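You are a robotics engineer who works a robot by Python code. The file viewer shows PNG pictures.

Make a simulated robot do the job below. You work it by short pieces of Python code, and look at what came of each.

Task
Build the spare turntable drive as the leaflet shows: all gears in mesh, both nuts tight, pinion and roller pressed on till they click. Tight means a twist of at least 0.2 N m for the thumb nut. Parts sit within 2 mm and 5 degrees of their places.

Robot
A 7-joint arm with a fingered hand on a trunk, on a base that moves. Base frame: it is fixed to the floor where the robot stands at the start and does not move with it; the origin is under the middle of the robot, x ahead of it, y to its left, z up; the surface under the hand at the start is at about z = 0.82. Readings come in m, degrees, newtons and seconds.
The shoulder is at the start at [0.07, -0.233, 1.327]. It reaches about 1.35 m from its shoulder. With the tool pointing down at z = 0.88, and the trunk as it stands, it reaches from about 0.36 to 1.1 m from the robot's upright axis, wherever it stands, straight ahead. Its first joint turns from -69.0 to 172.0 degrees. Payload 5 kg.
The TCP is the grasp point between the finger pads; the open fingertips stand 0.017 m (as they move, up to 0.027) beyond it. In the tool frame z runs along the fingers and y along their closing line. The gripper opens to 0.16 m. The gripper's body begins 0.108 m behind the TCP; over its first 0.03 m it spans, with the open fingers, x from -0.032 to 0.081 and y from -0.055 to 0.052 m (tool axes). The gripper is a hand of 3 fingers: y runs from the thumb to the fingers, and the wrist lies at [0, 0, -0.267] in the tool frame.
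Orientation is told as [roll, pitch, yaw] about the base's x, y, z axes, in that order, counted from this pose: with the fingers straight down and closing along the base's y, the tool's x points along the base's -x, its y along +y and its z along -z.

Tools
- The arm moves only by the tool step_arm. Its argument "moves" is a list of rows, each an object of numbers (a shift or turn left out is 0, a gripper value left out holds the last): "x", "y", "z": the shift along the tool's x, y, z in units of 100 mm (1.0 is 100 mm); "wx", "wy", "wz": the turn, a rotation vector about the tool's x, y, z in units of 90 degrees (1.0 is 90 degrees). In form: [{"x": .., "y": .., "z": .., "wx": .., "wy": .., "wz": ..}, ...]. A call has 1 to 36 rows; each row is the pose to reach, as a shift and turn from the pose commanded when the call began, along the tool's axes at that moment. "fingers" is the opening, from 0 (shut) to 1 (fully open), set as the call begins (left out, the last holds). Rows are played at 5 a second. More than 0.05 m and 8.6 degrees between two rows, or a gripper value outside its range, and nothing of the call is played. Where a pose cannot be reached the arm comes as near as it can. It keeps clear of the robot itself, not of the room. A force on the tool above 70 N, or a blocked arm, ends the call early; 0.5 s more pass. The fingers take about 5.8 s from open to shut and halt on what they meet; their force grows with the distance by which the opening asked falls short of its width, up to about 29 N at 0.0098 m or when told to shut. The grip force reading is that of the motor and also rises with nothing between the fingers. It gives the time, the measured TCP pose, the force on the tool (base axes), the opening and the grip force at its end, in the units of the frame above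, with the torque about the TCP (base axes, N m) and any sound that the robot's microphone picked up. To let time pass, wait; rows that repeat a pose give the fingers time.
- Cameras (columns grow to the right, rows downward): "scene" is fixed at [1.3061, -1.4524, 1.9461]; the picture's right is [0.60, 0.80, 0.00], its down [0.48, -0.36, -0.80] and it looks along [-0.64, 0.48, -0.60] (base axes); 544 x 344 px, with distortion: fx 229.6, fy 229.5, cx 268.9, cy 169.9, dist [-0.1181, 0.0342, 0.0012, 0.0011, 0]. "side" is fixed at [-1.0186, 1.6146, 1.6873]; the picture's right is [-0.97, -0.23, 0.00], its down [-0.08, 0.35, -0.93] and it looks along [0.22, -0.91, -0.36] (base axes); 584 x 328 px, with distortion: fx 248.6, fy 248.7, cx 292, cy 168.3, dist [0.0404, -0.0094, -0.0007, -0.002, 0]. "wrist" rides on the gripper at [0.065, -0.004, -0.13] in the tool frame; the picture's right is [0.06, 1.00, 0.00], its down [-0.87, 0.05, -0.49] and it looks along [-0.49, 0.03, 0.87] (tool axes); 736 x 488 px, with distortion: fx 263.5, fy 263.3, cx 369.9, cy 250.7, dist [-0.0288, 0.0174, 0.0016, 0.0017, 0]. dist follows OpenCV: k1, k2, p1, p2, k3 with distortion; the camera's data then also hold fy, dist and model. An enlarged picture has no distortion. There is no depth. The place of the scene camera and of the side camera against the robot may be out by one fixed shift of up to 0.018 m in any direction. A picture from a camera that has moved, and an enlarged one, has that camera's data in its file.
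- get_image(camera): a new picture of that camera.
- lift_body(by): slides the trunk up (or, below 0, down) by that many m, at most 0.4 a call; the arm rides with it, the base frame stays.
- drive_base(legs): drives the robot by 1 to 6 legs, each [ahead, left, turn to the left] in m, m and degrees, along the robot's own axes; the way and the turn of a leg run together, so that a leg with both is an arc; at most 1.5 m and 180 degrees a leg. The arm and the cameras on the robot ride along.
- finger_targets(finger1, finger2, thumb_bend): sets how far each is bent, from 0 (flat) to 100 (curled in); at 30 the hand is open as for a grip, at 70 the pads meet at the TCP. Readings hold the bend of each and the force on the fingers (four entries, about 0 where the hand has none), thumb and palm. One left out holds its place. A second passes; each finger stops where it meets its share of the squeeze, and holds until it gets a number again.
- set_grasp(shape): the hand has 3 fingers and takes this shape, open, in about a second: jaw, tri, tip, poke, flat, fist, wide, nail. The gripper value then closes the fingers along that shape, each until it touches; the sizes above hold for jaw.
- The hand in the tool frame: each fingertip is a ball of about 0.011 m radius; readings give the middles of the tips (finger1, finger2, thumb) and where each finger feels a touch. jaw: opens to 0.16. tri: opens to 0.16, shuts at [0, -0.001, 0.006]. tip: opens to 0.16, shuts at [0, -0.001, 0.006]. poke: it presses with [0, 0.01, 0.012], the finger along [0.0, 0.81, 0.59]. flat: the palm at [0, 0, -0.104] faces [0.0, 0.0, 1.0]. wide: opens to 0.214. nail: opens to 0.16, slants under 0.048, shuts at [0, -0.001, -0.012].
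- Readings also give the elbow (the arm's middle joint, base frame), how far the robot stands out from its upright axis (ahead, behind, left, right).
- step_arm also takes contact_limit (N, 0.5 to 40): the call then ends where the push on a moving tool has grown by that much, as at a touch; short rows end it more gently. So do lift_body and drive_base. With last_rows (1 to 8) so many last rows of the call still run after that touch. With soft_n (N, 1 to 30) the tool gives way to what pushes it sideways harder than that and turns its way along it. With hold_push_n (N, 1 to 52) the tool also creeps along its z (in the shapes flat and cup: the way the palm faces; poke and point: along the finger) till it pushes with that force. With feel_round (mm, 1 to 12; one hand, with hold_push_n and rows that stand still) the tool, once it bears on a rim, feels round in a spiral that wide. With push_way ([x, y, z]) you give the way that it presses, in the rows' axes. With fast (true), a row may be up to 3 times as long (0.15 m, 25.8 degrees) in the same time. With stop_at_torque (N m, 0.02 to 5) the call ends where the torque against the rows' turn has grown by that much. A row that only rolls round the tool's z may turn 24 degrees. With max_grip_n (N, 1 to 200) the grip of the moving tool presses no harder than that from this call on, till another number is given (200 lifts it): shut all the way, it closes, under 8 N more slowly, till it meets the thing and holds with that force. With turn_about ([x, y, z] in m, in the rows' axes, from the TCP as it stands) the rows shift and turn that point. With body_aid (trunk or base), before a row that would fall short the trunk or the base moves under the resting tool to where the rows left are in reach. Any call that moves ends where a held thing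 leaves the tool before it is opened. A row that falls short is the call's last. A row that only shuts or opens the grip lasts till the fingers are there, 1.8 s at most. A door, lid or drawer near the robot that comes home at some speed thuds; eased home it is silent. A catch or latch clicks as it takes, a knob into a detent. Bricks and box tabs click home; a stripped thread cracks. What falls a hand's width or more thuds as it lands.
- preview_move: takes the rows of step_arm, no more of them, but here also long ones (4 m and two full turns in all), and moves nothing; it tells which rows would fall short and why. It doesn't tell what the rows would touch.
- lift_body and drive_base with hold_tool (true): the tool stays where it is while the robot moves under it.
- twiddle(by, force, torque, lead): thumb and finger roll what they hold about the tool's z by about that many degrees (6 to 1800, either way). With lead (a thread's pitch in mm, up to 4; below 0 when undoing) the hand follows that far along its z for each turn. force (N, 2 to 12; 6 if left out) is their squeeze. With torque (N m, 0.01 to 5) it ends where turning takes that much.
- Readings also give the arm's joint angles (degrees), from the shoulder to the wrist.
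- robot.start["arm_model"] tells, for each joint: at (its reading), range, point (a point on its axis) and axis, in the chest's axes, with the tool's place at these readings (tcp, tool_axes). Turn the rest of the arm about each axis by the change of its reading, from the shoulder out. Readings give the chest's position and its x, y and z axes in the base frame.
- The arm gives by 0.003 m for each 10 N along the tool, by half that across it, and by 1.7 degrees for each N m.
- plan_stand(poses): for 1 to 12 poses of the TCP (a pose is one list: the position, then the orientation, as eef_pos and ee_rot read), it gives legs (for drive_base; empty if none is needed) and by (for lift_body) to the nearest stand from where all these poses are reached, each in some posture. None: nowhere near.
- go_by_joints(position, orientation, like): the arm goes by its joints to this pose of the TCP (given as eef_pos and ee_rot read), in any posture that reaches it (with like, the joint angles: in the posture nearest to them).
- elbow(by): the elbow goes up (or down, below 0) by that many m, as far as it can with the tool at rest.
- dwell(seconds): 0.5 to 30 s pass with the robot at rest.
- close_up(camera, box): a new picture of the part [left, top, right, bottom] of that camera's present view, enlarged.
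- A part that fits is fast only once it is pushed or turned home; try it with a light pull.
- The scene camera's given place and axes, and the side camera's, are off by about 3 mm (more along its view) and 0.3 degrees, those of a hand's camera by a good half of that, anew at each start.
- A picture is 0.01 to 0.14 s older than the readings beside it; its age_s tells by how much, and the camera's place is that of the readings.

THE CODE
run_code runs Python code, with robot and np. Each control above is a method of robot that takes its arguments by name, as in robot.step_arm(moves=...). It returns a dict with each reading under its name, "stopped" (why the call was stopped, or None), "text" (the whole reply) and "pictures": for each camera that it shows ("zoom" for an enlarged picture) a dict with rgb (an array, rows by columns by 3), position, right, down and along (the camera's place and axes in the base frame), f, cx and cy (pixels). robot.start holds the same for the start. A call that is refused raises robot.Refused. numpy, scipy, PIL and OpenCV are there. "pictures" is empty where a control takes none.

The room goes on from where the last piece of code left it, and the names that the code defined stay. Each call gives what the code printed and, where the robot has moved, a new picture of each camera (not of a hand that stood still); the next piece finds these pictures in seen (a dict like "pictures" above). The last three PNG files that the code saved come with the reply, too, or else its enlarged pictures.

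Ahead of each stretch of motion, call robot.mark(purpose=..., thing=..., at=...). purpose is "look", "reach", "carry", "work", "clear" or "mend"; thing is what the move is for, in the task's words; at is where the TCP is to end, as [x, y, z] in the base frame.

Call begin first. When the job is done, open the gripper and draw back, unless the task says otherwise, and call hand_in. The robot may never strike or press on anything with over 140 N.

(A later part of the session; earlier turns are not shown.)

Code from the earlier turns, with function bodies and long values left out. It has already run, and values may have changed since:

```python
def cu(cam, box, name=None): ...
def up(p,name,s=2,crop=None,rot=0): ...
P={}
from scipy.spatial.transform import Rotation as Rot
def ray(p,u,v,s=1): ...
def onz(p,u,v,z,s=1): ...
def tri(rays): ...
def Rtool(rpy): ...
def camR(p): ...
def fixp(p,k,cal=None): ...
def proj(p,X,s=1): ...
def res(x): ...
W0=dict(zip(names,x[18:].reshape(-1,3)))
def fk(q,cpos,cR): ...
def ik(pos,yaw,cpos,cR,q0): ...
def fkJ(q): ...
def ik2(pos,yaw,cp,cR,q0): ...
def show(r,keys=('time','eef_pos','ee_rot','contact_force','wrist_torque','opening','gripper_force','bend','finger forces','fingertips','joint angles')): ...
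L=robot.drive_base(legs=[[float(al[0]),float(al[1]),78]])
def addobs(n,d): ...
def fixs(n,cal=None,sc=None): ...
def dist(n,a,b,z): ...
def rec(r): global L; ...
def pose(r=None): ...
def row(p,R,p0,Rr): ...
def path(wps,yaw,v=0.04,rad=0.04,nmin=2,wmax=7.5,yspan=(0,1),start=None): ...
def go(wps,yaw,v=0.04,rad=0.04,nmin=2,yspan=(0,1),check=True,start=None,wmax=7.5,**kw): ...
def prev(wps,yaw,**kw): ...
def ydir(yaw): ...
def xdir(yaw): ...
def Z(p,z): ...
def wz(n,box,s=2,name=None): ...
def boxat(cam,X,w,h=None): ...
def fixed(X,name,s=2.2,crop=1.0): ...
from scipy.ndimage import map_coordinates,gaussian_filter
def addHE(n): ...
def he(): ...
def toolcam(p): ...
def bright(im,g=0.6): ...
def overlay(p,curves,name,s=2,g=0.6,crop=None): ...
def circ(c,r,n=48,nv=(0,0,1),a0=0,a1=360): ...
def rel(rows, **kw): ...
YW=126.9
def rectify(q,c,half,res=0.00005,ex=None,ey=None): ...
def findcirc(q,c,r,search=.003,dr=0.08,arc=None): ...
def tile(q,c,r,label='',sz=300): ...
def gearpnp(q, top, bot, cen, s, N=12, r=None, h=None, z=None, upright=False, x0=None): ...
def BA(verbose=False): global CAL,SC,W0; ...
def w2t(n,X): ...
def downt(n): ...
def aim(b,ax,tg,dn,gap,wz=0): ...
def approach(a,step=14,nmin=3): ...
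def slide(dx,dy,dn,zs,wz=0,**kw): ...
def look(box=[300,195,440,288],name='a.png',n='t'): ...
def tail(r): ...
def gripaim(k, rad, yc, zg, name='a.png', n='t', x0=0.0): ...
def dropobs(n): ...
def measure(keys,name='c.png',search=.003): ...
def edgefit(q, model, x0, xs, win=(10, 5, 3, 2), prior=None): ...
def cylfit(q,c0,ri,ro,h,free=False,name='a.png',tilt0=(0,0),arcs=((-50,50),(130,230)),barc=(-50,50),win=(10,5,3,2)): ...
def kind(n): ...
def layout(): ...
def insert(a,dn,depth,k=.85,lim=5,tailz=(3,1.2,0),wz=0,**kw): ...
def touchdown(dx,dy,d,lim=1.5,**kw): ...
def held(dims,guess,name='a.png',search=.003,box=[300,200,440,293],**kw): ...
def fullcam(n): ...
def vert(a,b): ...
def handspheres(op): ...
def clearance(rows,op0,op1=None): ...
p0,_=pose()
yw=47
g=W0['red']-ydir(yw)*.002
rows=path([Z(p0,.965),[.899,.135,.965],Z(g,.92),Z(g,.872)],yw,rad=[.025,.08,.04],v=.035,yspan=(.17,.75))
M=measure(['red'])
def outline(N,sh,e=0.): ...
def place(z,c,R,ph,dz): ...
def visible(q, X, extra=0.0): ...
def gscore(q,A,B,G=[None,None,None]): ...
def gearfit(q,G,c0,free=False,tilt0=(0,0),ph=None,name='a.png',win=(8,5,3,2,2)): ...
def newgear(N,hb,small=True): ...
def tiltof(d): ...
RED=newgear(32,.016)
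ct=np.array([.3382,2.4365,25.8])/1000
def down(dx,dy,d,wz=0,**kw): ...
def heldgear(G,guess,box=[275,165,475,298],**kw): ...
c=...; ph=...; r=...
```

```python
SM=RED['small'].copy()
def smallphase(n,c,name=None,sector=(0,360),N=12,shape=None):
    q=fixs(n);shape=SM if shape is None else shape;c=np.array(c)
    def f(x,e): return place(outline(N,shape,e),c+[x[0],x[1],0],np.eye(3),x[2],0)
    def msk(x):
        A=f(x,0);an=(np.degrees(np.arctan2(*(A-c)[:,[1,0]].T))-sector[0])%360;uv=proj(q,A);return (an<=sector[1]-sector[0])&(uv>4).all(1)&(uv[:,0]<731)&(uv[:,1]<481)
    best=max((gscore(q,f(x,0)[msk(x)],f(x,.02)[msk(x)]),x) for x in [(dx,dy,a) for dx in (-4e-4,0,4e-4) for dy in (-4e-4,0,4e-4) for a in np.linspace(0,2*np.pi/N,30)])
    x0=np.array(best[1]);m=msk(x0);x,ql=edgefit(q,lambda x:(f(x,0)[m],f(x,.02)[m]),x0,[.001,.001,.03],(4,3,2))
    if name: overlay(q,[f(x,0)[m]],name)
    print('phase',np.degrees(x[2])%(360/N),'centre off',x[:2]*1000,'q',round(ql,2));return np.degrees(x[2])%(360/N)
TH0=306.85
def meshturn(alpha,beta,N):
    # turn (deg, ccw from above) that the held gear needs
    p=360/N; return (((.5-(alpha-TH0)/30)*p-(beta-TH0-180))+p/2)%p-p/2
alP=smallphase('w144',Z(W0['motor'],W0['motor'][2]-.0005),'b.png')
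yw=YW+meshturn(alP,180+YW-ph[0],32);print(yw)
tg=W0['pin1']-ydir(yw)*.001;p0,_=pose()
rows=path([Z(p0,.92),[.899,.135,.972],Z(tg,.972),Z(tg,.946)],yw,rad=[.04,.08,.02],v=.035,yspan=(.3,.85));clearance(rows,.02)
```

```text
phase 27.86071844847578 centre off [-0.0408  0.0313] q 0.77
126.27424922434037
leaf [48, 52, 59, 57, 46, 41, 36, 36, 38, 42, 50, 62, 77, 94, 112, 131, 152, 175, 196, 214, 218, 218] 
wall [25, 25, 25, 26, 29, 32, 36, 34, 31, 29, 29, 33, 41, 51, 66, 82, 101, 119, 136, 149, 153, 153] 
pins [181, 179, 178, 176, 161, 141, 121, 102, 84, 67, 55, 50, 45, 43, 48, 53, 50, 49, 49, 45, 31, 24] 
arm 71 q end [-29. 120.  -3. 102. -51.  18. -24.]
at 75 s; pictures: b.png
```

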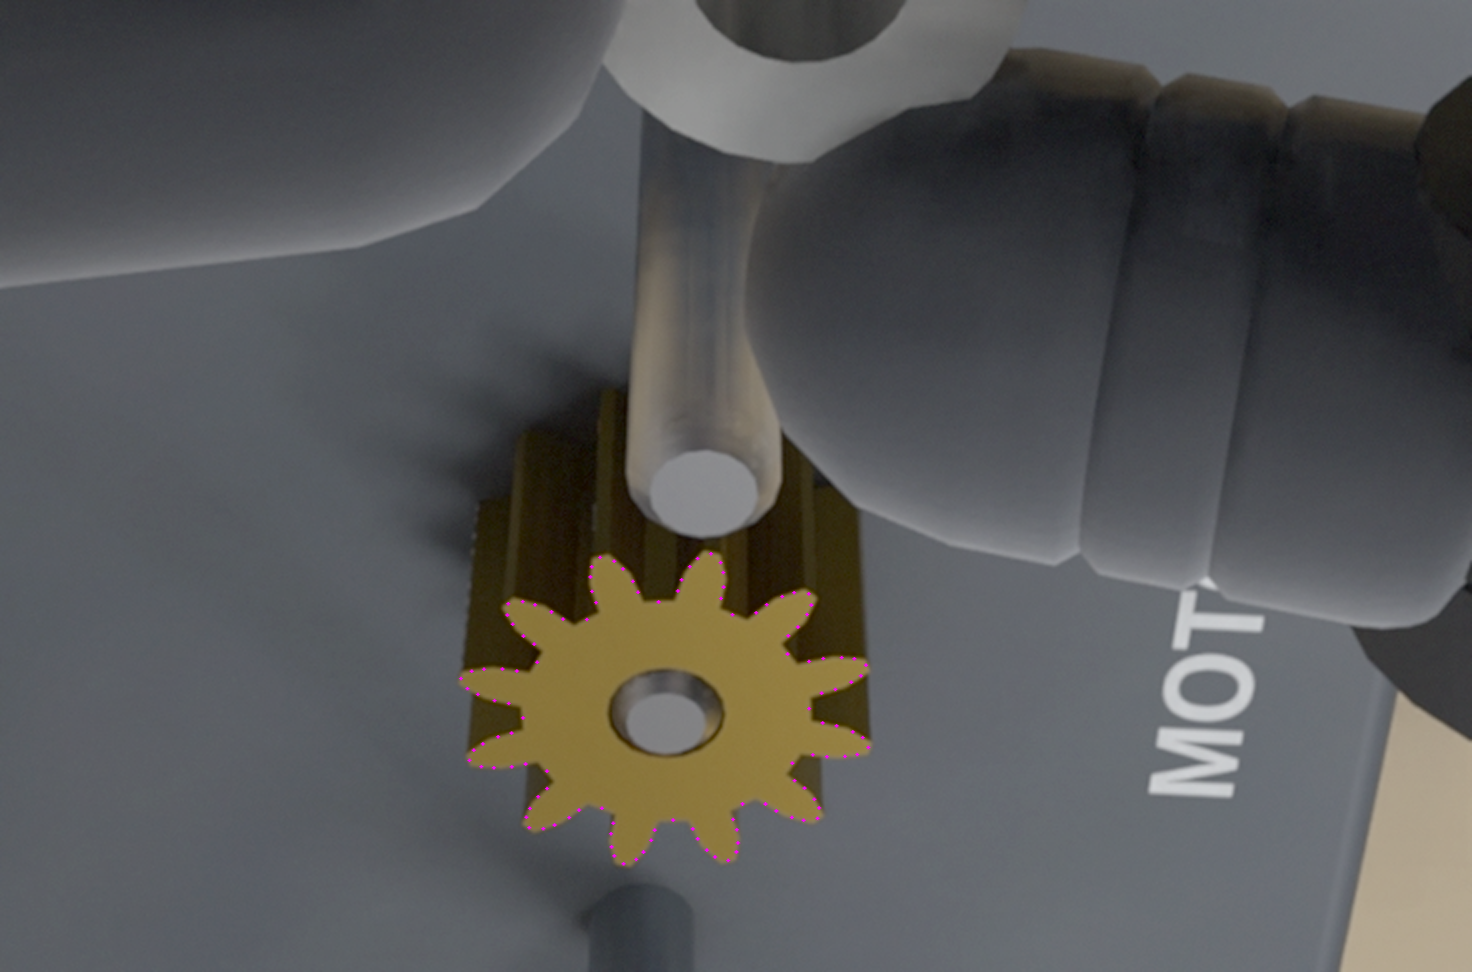

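```python
robot.mark(purpose='carry',thing='red gear',at=Z(tg,.881).tolist())
r=rec(robot.step_arm(moves=rows));show(r)
M=measure(['pin3','pin2','studA','brH2']);BA()
c,n,ph=heldgear(RED,c,tilt0=(.03,0));dn=downt('t')
def yawof(nm):
    q=fixs(nm);Rw=camR(q)@he()[1].T;return np.degrees(np.arctan2(Rw[1,0],Rw[0,0]))%360-180
mt=meshturn(alP,180+yawof('t')-ph[0],32)
a=aim(c+n*.026,n,w2t('t',W0['pin1']),dn,.0025,wz=-mt);print(yawof('t'),mt,a)
```

```text
time=79.4 | eef_pos=[0.7285, 0.2631, 0.944] | ee_rot=[0.1, -0.1, 126.1] | contact_force=[-1.1, -0.5, -0.2] | wrist_torque=[0.06, 0.0, 0.03] | opening=0.0171 | gripper_force=10.5 | bend=[72.0, 72.0, 56.0] | finger forces=[4.2, 5.0, 0.1, 0.0, 8.0, 0.0] | fingertips=[[0.015, 0.0174, -0.0124], [-0.0151, 0.0171, -0.0119], [0.0004, -0.0219, -0.0139]] | joint angles=[-27.8, 120.6, -5.3, 102.8, -49.0, 18.4, -23.0] | stopped= None
   extra {'touch': [[0.0084, 0.0122, -0.0123], [-0.0091, 0.0111, -0.0121], [0.0, -0.0123, -0.0138]], "joints allow a turn about the tool's z of": [200.0, -160.0]}
w151 pin2 off [-0.11 -0.37  0.  ] r 2.81
w152 studA off [ 0.24 -0.93  0.  ] r 2.99
w153 brH2 off [ 0.53 -0.08  0.  ] r 4.61
wrist [-0.3 -0.6 -0.5 -0.7  2.3 -0.2] sd [0.5 1.  1.5 1.2 1.3 1.1] worst [('studB', 'scA', 1.9), ('studB', 'sideB', 1.4), ('leafBR', 'sideA', 1.2)] last [-0.3  0.4 -0.5 -0.3 -0.3  0.2]
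top [  0.3616   2.0394 -16.2773] tilt [ 1.0771 -0.2293] phase big/small [1.9596 0.0899] q 0.95
126.246234739209 0.30938353311478295 [ 0.3564  0.4066 10.1278 -0.3081 -0.9267  0.2697]
at 79 s; pictures: scene, wrist, side, c.png, a.png
```

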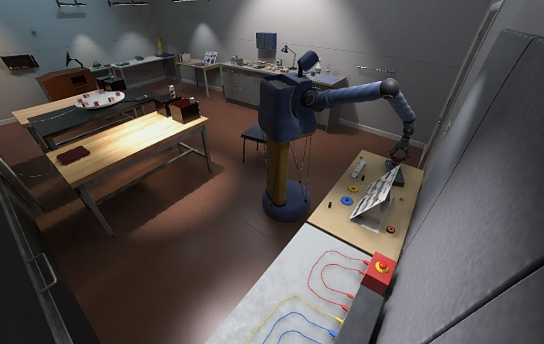

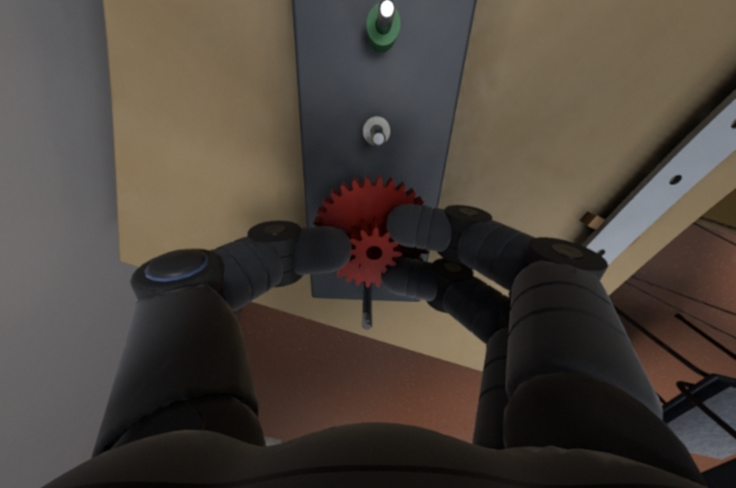

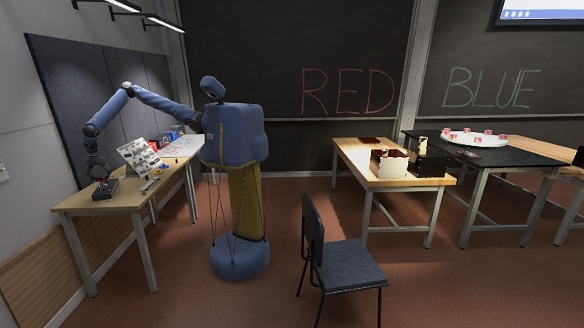

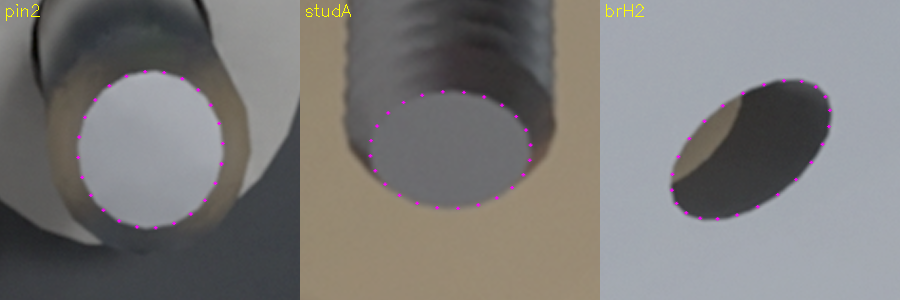

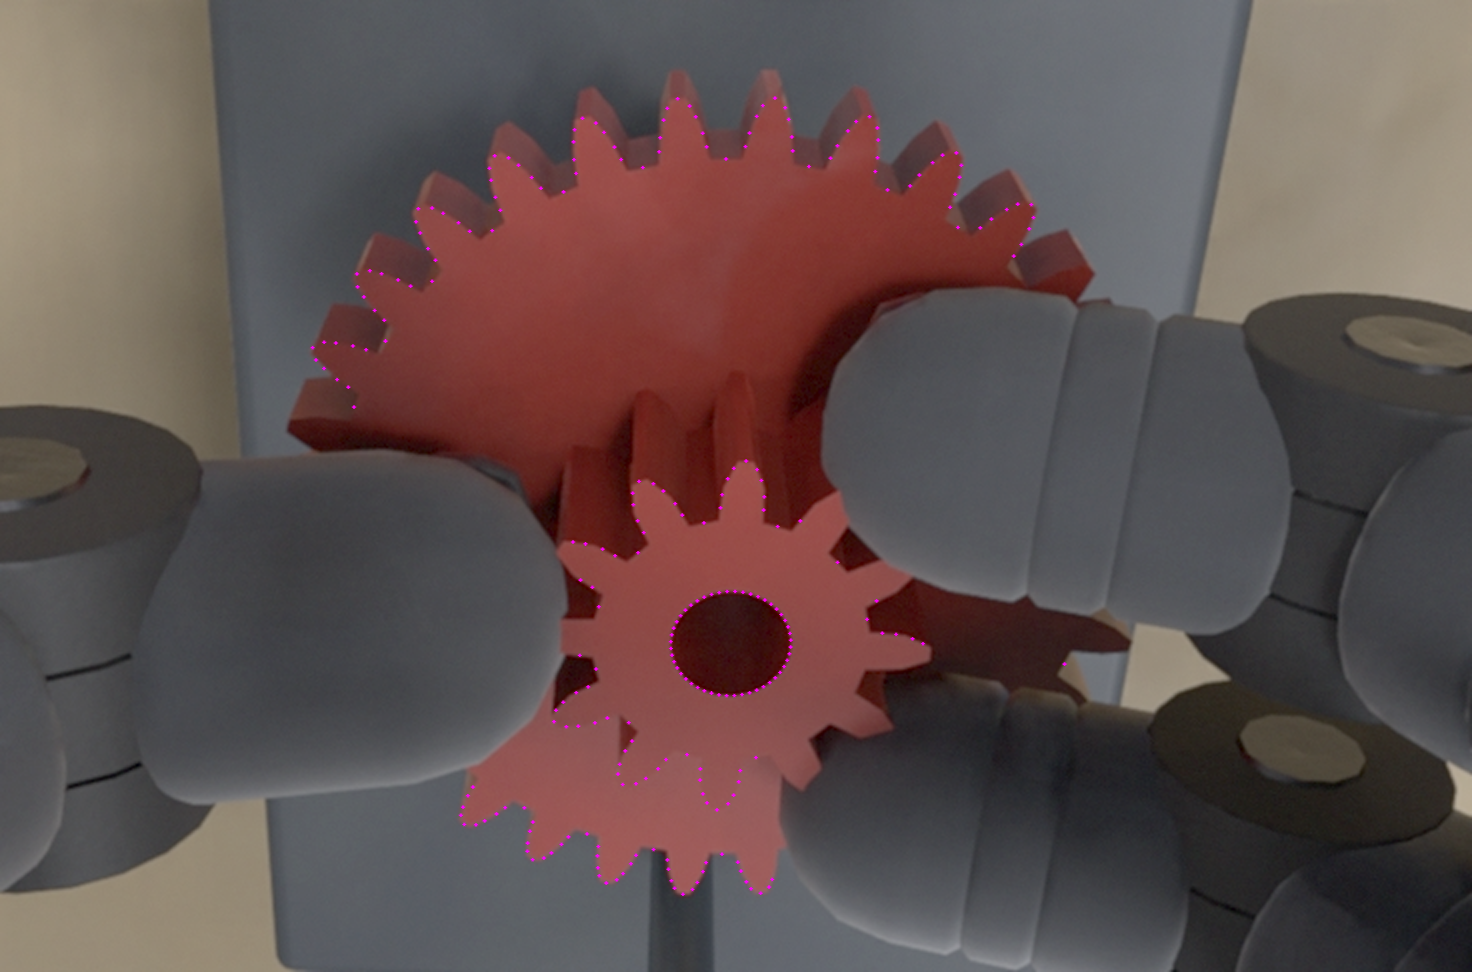

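```python
r=rel(approach(a+[.2,0,0,0,0,0],step=12))
M=measure(['pin2','studA','brH2']);BA()
c,n,ph=heldgear(RED,c,tilt0=(.02,0),name=None);dn=downt('t');mt=meshturn(alP,180+yawof('t')-ph[0],32)
a=aim(c+n*.026,dn,w2t('t',W0['pin1']),dn,0)+[.2,0,0,0,0,0];print(mt,a)
if np.hypot(a[0],a[1])<1.6:
    r=insert(a,dn,50.5,lim=7,wz=-mt)
    look([275,185,475,318]);fixed(Z(W0['pin1'],.89),'b.png',crop=.5)
```

```text
time=80.3 | eef_pos=[0.7295, 0.2619, 0.9342] | ee_rot=[1.0, 0.1, 126.6] | contact_force=[0.1, -0.5, -0.3] | wrist_torque=[0.0, 0.0, -0.04] | opening=0.0171 | gripper_force=9.9 | bend=[72.0, 72.0, 56.0] | finger forces=[4.3, 5.0, 0.0, 0.1, 7.9, 0.0] | fingertips=[[0.015, 0.0174, -0.0124], [-0.0151, 0.0171, -0.0119], [0.0004, -0.0219, -0.0139]] | joint angles=[-29.7, 120.7, -4.5, 102.0, -48.6, 19.0, -23.6] | stopped= None
   extra {'touch': [[0.0092, 0.0118, -0.012], [-0.0086, 0.0107, -0.0118], [-0.0005, -0.0126, -0.0136]], "joints allow a turn about the tool's z of": [200.0, -160.0]}
w154 pin2 off [ 0.71 -0.95  0.  ] r 2.82
w155 studA off [ 0.8  -1.02  0.  ] r 3.0
w156 brH2 off [ 0.68 -0.76  0.  ] r 4.62
wrist [-0.3 -0.6 -0.5 -0.7  2.3 -0.2] sd [0.5 1.  1.5 1.2 1.3 1. ] worst [('studB', 'scA', 1.9), ('studB', 'sideB', 1.3), ('leafBR', 'sideA', 1.2)] last [-0.1  1.   0.4  0.1  0.1 -0.4]
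top [  0.3627   1.9987 -16.3372] tilt [ 1.0755 -0.2188] phase big/small [1.9512 0.1155] q 0.96
-0.20505585381380342 [ 0.3442 -0.5806  2.9468  0.      0.      0.    ]
time=83.7 | eef_pos=[0.7286, 0.2623, 0.8801] | ee_rot=[1.1, 0.6, 126.2] | contact_force=[1.4, -1.7, 0.2] | wrist_torque=[0.0, 0.01, 0.01] | opening=0.0167 | gripper_force=10.0 | bend=[72.0, 72.0, 56.0] | finger forces=[5.3, 4.7, 0.0, 0.0, 8.4, 0.1] | fingertips=[[0.0147, 0.0164, -0.012], [-0.0151, 0.0171, -0.0119], [0.0004, -0.0219, -0.0139]] | joint angles=[-36.9, 119.6, -1.8, 100.6, -45.7, 16.2, -22.6] | stopped= None
   extra {'touch': [[0.0094, 0.0117, -0.0115], [-0.0097, 0.0107, -0.0123], [-0.0003, -0.0123, -0.0137]], "joints allow a turn about the tool's z of": [200.0, -170.0]}
at 84 s; pictures: scene, wrist, side, c.png, a.png, b.png
```

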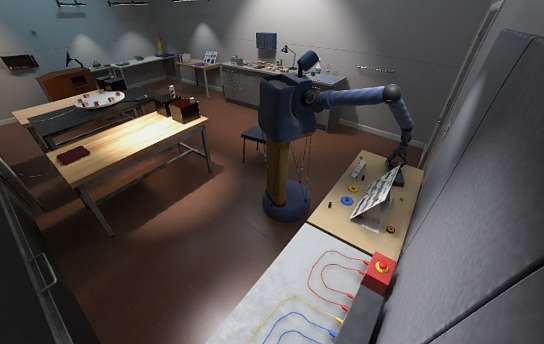

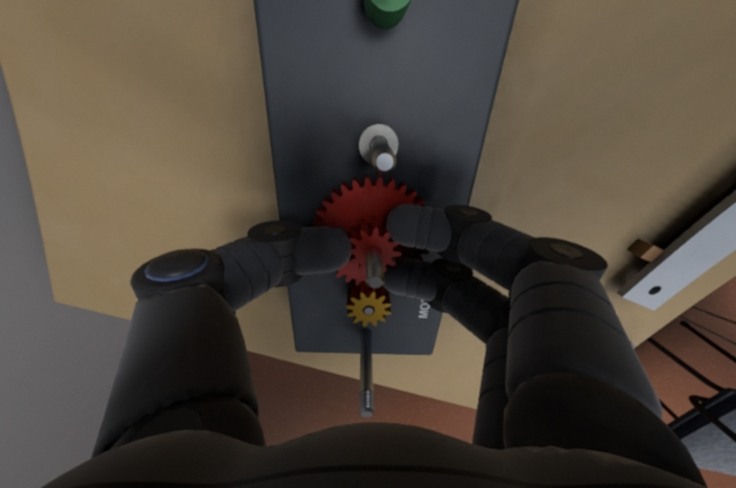

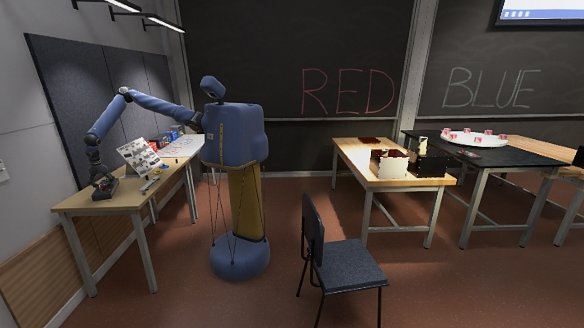

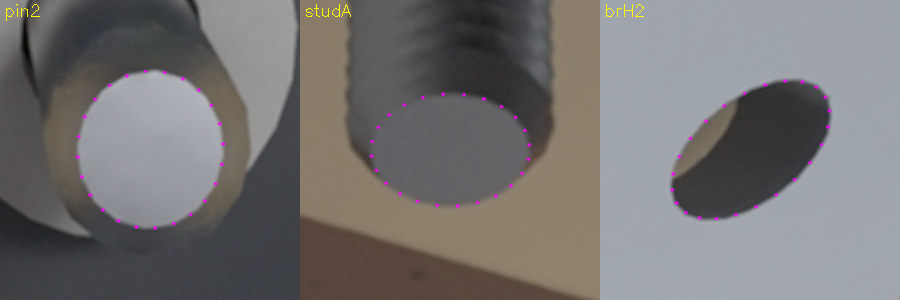

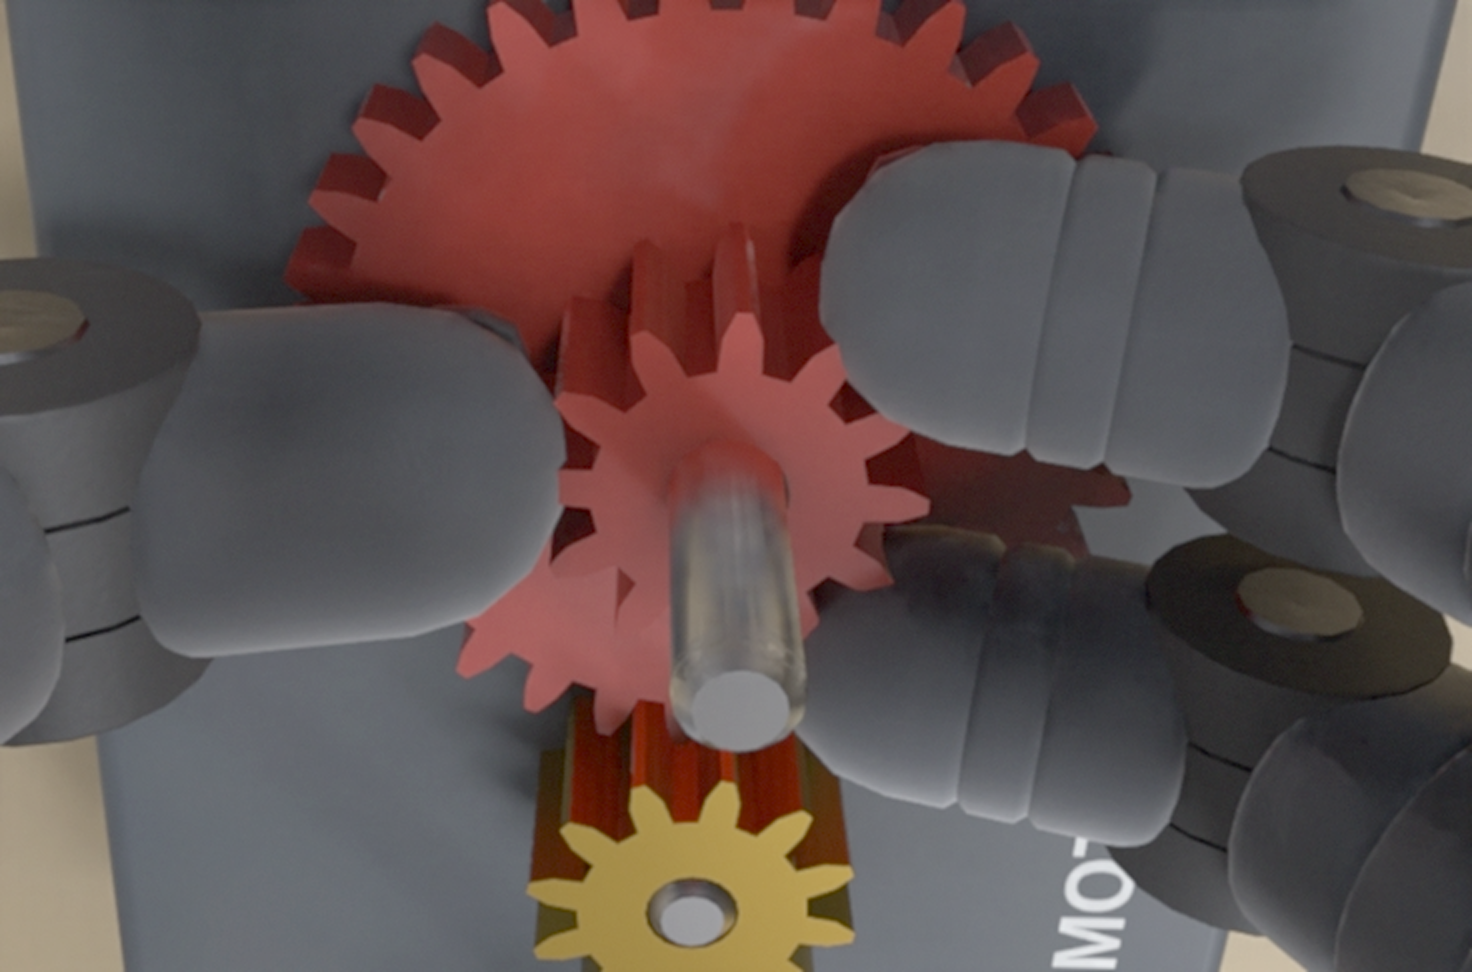

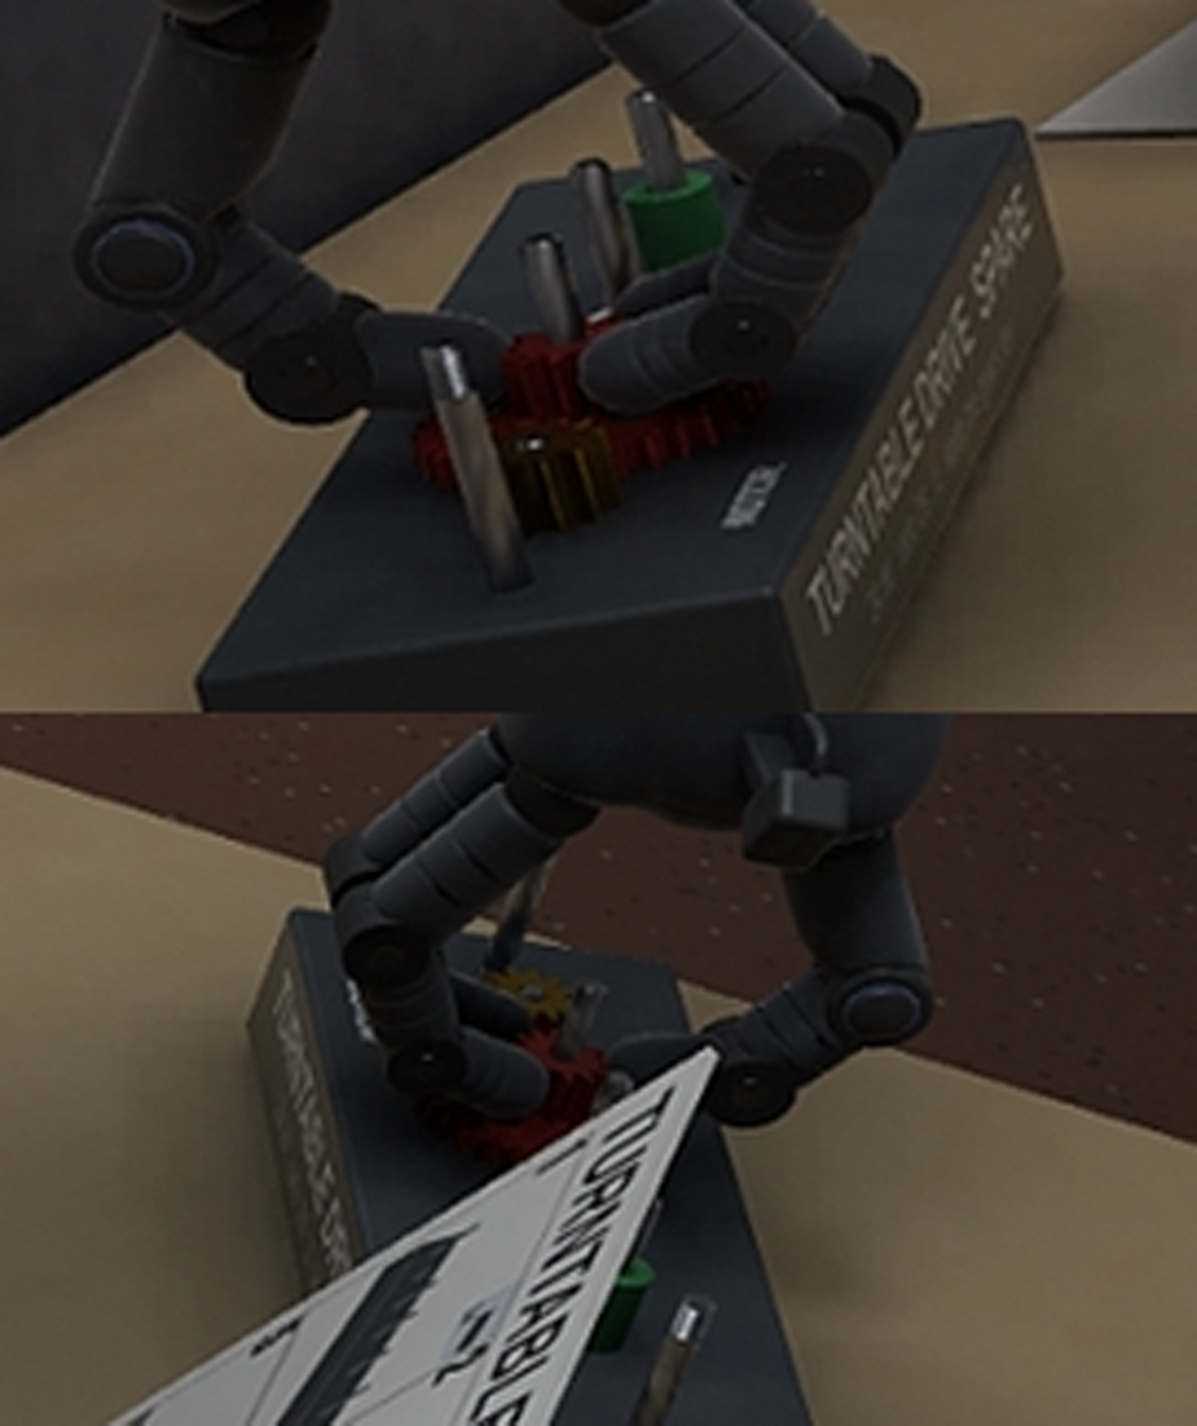

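```python
robot.mark(purpose='clear',thing='red gear',at=[0.7286,0.2623,0.96])
r=rel([[0,0,0]],fingers=0.036/0.16)
M=measure(['pin2','pin1','studA'],'b.png');BA()
def t2w(nm,X): q=fixs(nm);t,R=he();return q['position']+camR(q)@(R.T@(np.array(X)-t))
wz('t',[275,165,475,298]);c,n,ph=gearfit(toolcam(P['t']),RED,w2t('t',Z(W0['pin1'],.897)),tilt0=tiltof(downt('t')),name='b.png');print('red top',t2w('t',c),W0['pin1']);alR=(180+yawof('t')-ph[1])%30;print(alR)
ay=smallphase('scC',W0['yellow']);ay2=smallphase('scA',W0['yellow'])
yw=120+((ay-120+15)%30-15);print(yw)
p0,_=pose();g=W0['yellow']-ydir(yw)*.002
rows=path([Z(p0,.965),[.625,.02,.96],Z(g,.92),Z(g,.868)],yw,rad=[.025,.1,.04],v=.045,yspan=(.2,.9));clearance(rows,.036)
```

```text
time=85.1 | eef_pos=[0.7291, 0.2625, 0.8796] | ee_rot=[1.0, 0.6, 126.2] | contact_force=[0.2, 0.3, -0.4] | wrist_torque=[0.02, -0.02, 0.0] | opening=0.0359 | gripper_force=0.0 | bend=[65.0, 66.0, 51.0] | finger forces=[0.1, 0.0, 0.1, 0.0, 0.0, 0.1] | fingertips=[[0.0147, 0.0293, -0.0114], [-0.0154, 0.0273, -0.012], [0.0002, -0.0312, -0.0133]] | joint angles=[-36.9, 119.5, -1.8, 100.5, -45.6, 16.1, -22.6] | stopped= None
   extra {'mean force': [0.67, -0.5, 0.25], "joints allow a turn about the tool's z of": [200.0, -170.0]}
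w157 pin2 off [ 0.78 -1.31  0.  ] r 2.79
w158 pin1 off [ 0.93 -1.5   0.  ] r 2.81
w159 studA off [ 1.27 -1.8   0.  ] r 3.01
wrist [-0.4 -0.6 -0.5 -0.6  2.3 -0.2] sd [0.5 1.  1.5 1.2 1.3 1. ] worst [('studB', 'scA', 1.9), ('studB', 'sideB', 1.3), ('leafBR', 'sideA', 1.2)] last [-0.2  1.4  0.3 -0.1  0.1 -0.6]
top [  0.7685   2.222  -17.1246] tilt [ 1.0032 -0.7034] phase big/small [2.8408 1.0001] q 0.82
red top [0.7285 0.2602 0.8969] [0.7281 0.2606 0.9217]
5.254745838806002
phase 25.089678193080708 centre off [-0.2775 -0.3094] q 0.58
phase 23.119105430795663 centre off [ 0.5482 -1.276 ] q 0.52
115.08967819308072
leaf [223, 222, 219, 191, 165, 146, 135, 132, 107, 81, 65, 63, 63, 55, 44, 37] 
wall [149, 149, 151, 177, 204, 232, 260, 285, 304, 319, 327, 333, 338, 341, 342, 342] 
pins [18, 13, 34, 40, 46, 68, 97, 127, 151, 174, 199, 228, 261, 283, 286, 286] 
arm 169 q end [ 21. 127. -86. 126. -25.   2. -36.]
at 85 s; pictures: scene, wrist, side, b.png
```

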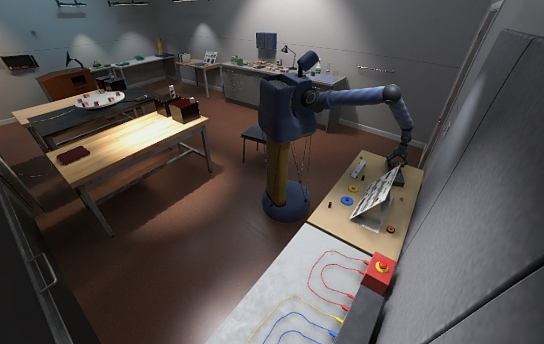

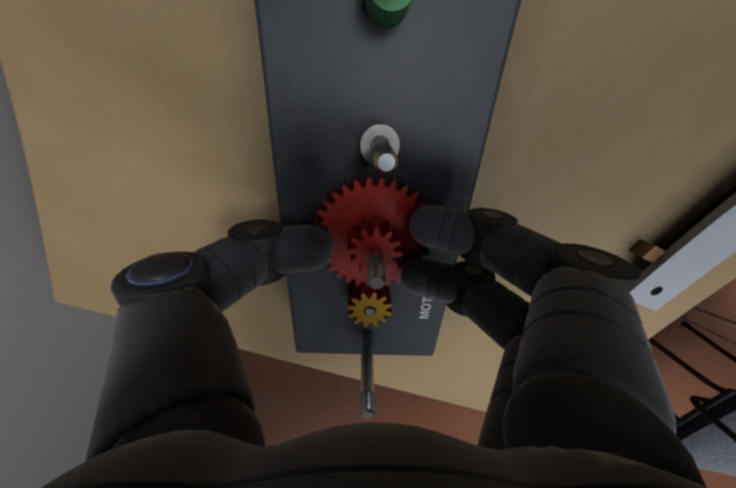

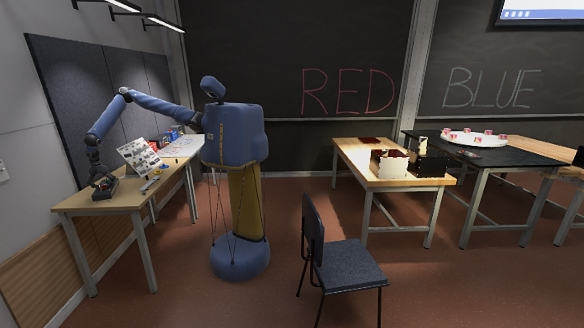

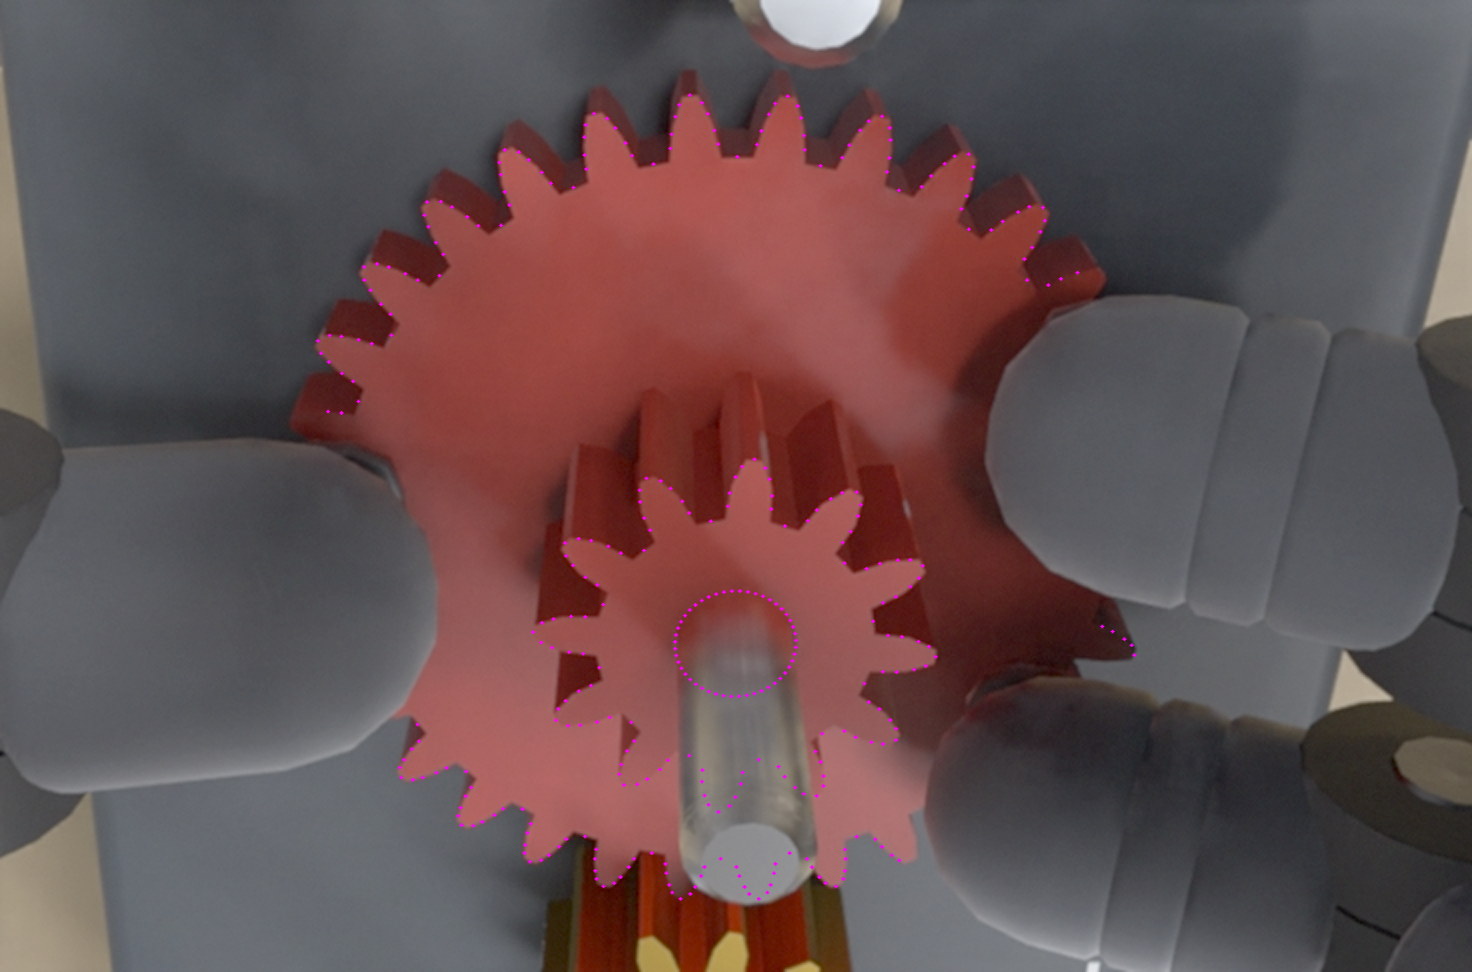

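```python
robot.mark(purpose='reach',thing='yellow gear',at=Z(g,.831).tolist())
r=rec(robot.step_arm(moves=rows));show(r)
M=measure(['yellow']);BA();addHE(M['yellow'][0])
sh=gripaim('yellow',.0043,.002,0,name=None)
YEL=newgear(36,.016)
wz('t',[290,150,460,263]);ct=w2t('t',W0['yellow'])
c,n,ph=gearfit(toolcam(P['t']),YEL,ct,free=True,tilt0=tiltof(downt('t')));print(W0['yellow'])
```

```text
time=89.4 | eef_pos=[0.6621, -0.1889, 0.8663] | ee_rot=[0.0, -0.3, 115.3] | contact_force=[-0.2, 0.3, -0.3] | wrist_torque=[-0.02, -0.01, -0.01] | opening=0.0365 | gripper_force=0.1 | bend=[65.0, 66.0, 52.0] | finger forces=[0.0, 0.0, 0.0, 0.1, 0.0, 0.0] | fingertips=[[0.0147, 0.0293, -0.0114], [-0.0154, 0.0273, -0.012], [-0.0003, -0.0301, -0.0136]] | joint angles=[16.6, 127.4, -84.6, 126.1, -20.7, 2.1, -35.6] | stopped= None
   extra {"joints allow a turn about the tool's z of": [210.0, -140.0]}
w160 yellow off [-0.98 -0.47  0.  ] r 4.15
wrist [-0.4 -0.6 -0.5 -0.6  2.3 -0.1] sd [0.5 1.  1.5 1.2 1.3 1. ] worst [('studB', 'scA', 1.9), ('studB', 'sideB', 1.3), ('leafBR', 'sideA', 1.2)] last [-0.7 -0.   0.  -0.  -0.4 -0. ]
yellow in tool [ 0.2     2.8719 20.3404] r 4.1325327698153815 down [0.0057 0.0001 1.    ] shift [ 0.2     0.8719 20.3404]
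{'hb': np.float64(15.89), 'ri': np.float64(4.12), 'big': array([33.48, 35.84, 37.81,  1.81,  1.38,  0.55]), 'small': array([ 9.6 , 11.89, 13.9 ,  1.52,  1.39,  0.59])}
top [ 0.2218  2.8437 20.3406] tilt [-0.0074  0.3244] phase big/small [-3.0968  1.9355] q 0.95
[ 0.6586 -0.1901  0.8459]
at 89 s; pictures: scene, wrist, side, c.png, a.png
```

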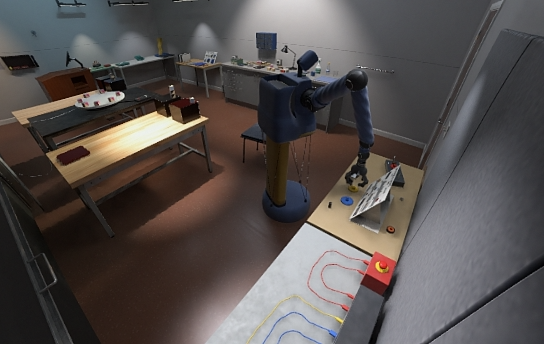

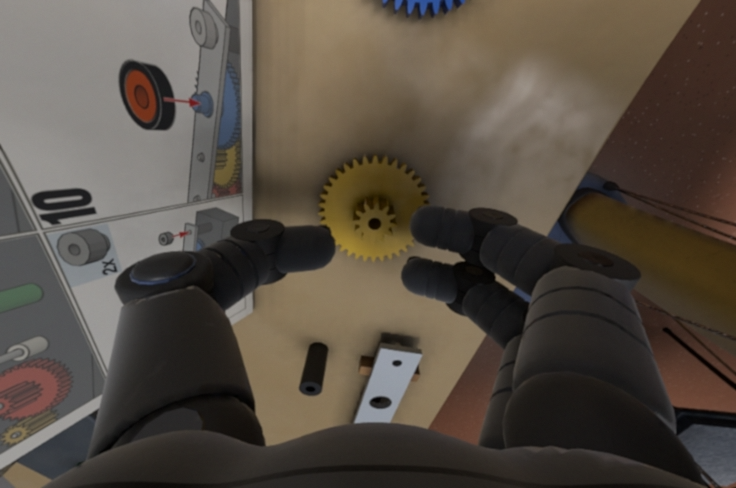

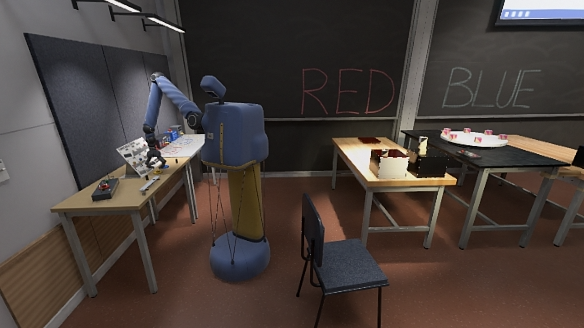

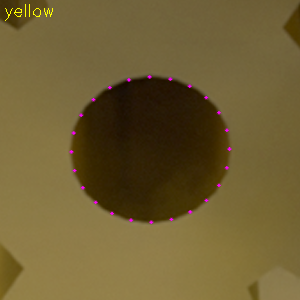

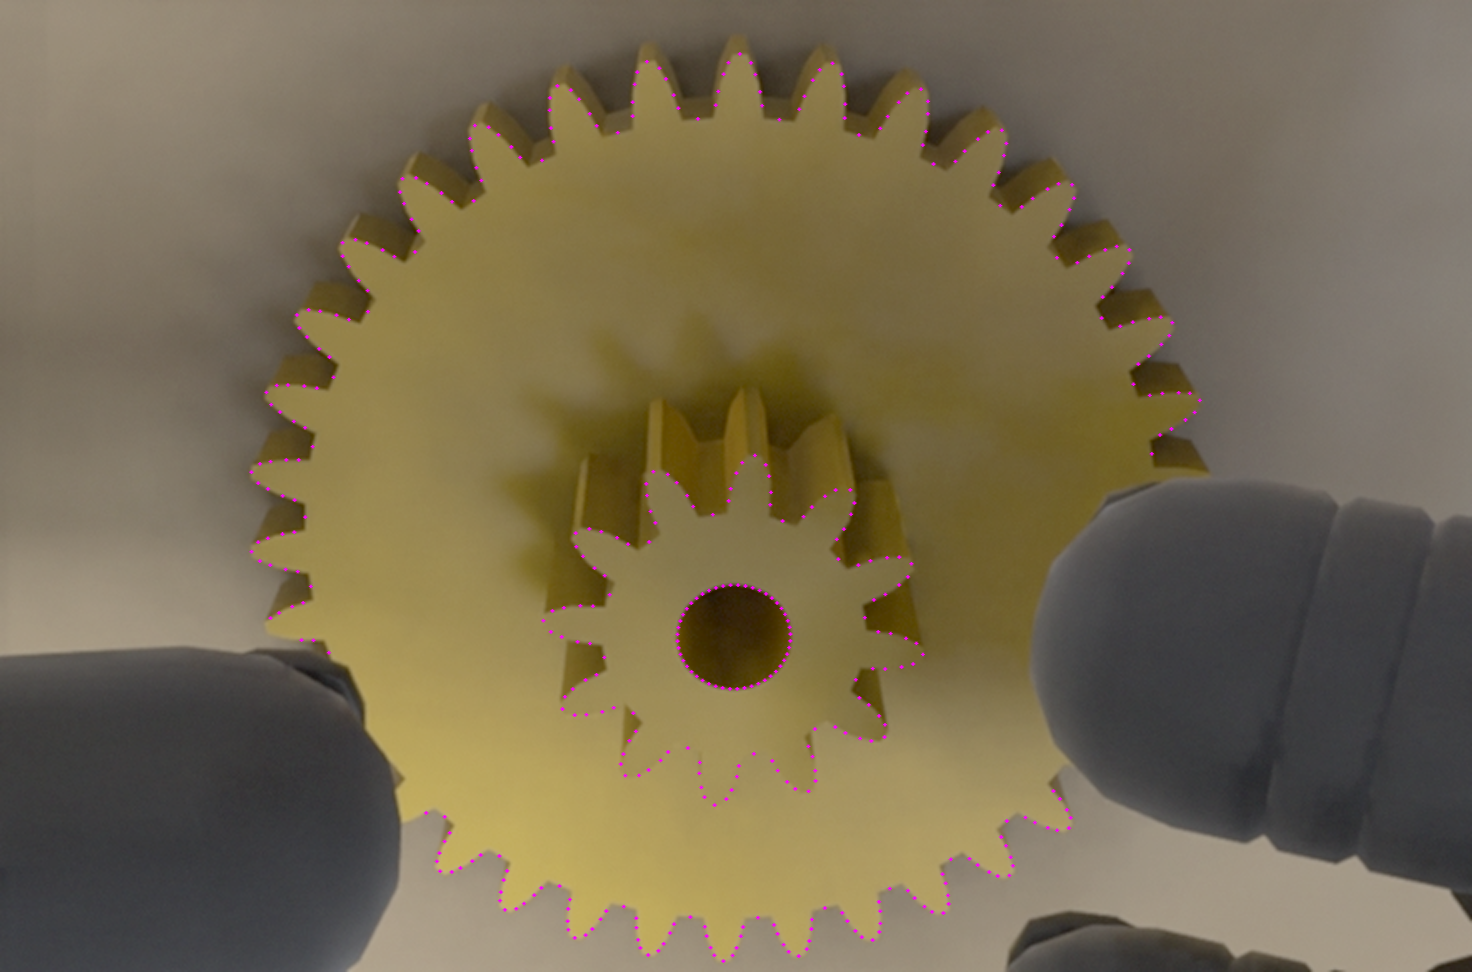

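```python
p=cu('wrist',[30,0,260,280]);up(bright(p['rgb'],.8),'b.png',2,rot=-1)
M=measure(['spacerL','brH5','brH4']);
r=down(.2,.8,36.2,wz=1.9,contact_limit=1.5)
c,n,ph=heldgear(YEL,[0,.002,-.0157],name=None)
if abs(c[0])<.002 and abs(c[1]-.002)<.002:
    r=rel([[c[0]*1000,(c[1]-.002)*1000,np.clip((c[2]+.0158)*1000,-.5,1.5)]],fingers=0,max_grip_n=10)
    c,n,ph=heldgear(YEL,[0,.0022,-.016])
```

```text
w161 spacerL off [-0.06 -0.61  0.  ] r 4.29
w162 brH5 off [ 0.18 -0.42  0.  ] r 4.57
w163 brH4 off [ 0.11 -0.47  0.  ] r 11.57
time=91.5 | eef_pos=[0.66, -0.1897, 0.8294] | ee_rot=[0.1, 0.1, 113.4] | contact_force=[0.1, -0.2, -0.8] | wrist_torque=[0.0, -0.03, 0.01] | opening=0.0365 | gripper_force=0.1 | bend=[65.0, 66.0, 52.0] | finger forces=[0.0, 0.1, 0.0, 0.0, 0.0, 0.0] | fingertips=[[0.0147, 0.0293, -0.0114], [-0.0154, 0.0273, -0.012], [-0.0003, -0.0301, -0.0136]] | joint angles=[16.5, 123.6, -85.9, 124.6, -20.0, -0.5, -33.9] | stopped= None
   extra {"joints allow a turn about the tool's z of": [210.0, -140.0]}
top [ -0.886    1.8251 -15.2066] tilt [0.1353 0.1622] phase big/small [ 4.9733 -0.013 ] q 0.94
time=92.2 | eef_pos=[0.6617, -0.1896, 0.8306] | ee_rot=[0.1, 0.1, 113.4] | contact_force=[-0.3, -1.0, -0.5] | wrist_torque=[-0.02, 0.01, -0.04] | opening=0.026 | gripper_force=0.1 | bend=[70.0, 70.0, 55.0] | finger forces=[0.1, 0.0, 0.1, 0.0, 0.0, 0.1] | fingertips=[[0.0156, 0.0233, -0.0121], [-0.0155, 0.0223, -0.0116], [0.0, -0.0241, -0.0132]] | joint angles=[16.5, 123.5, -85.8, 124.5, -20.0, -0.5, -33.8] | stopped= None
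   extra {"joints allow a turn about the tool's z of": [210.0, -140.0]}
top [ -0.3165   2.4967 -15.6446] tilt [0.1122 0.1951] phase big/small [ 4.9627 -0.0217] q 0.93
at 92 s; pictures: scene, wrist, side, b.png, c.png, a.png
```

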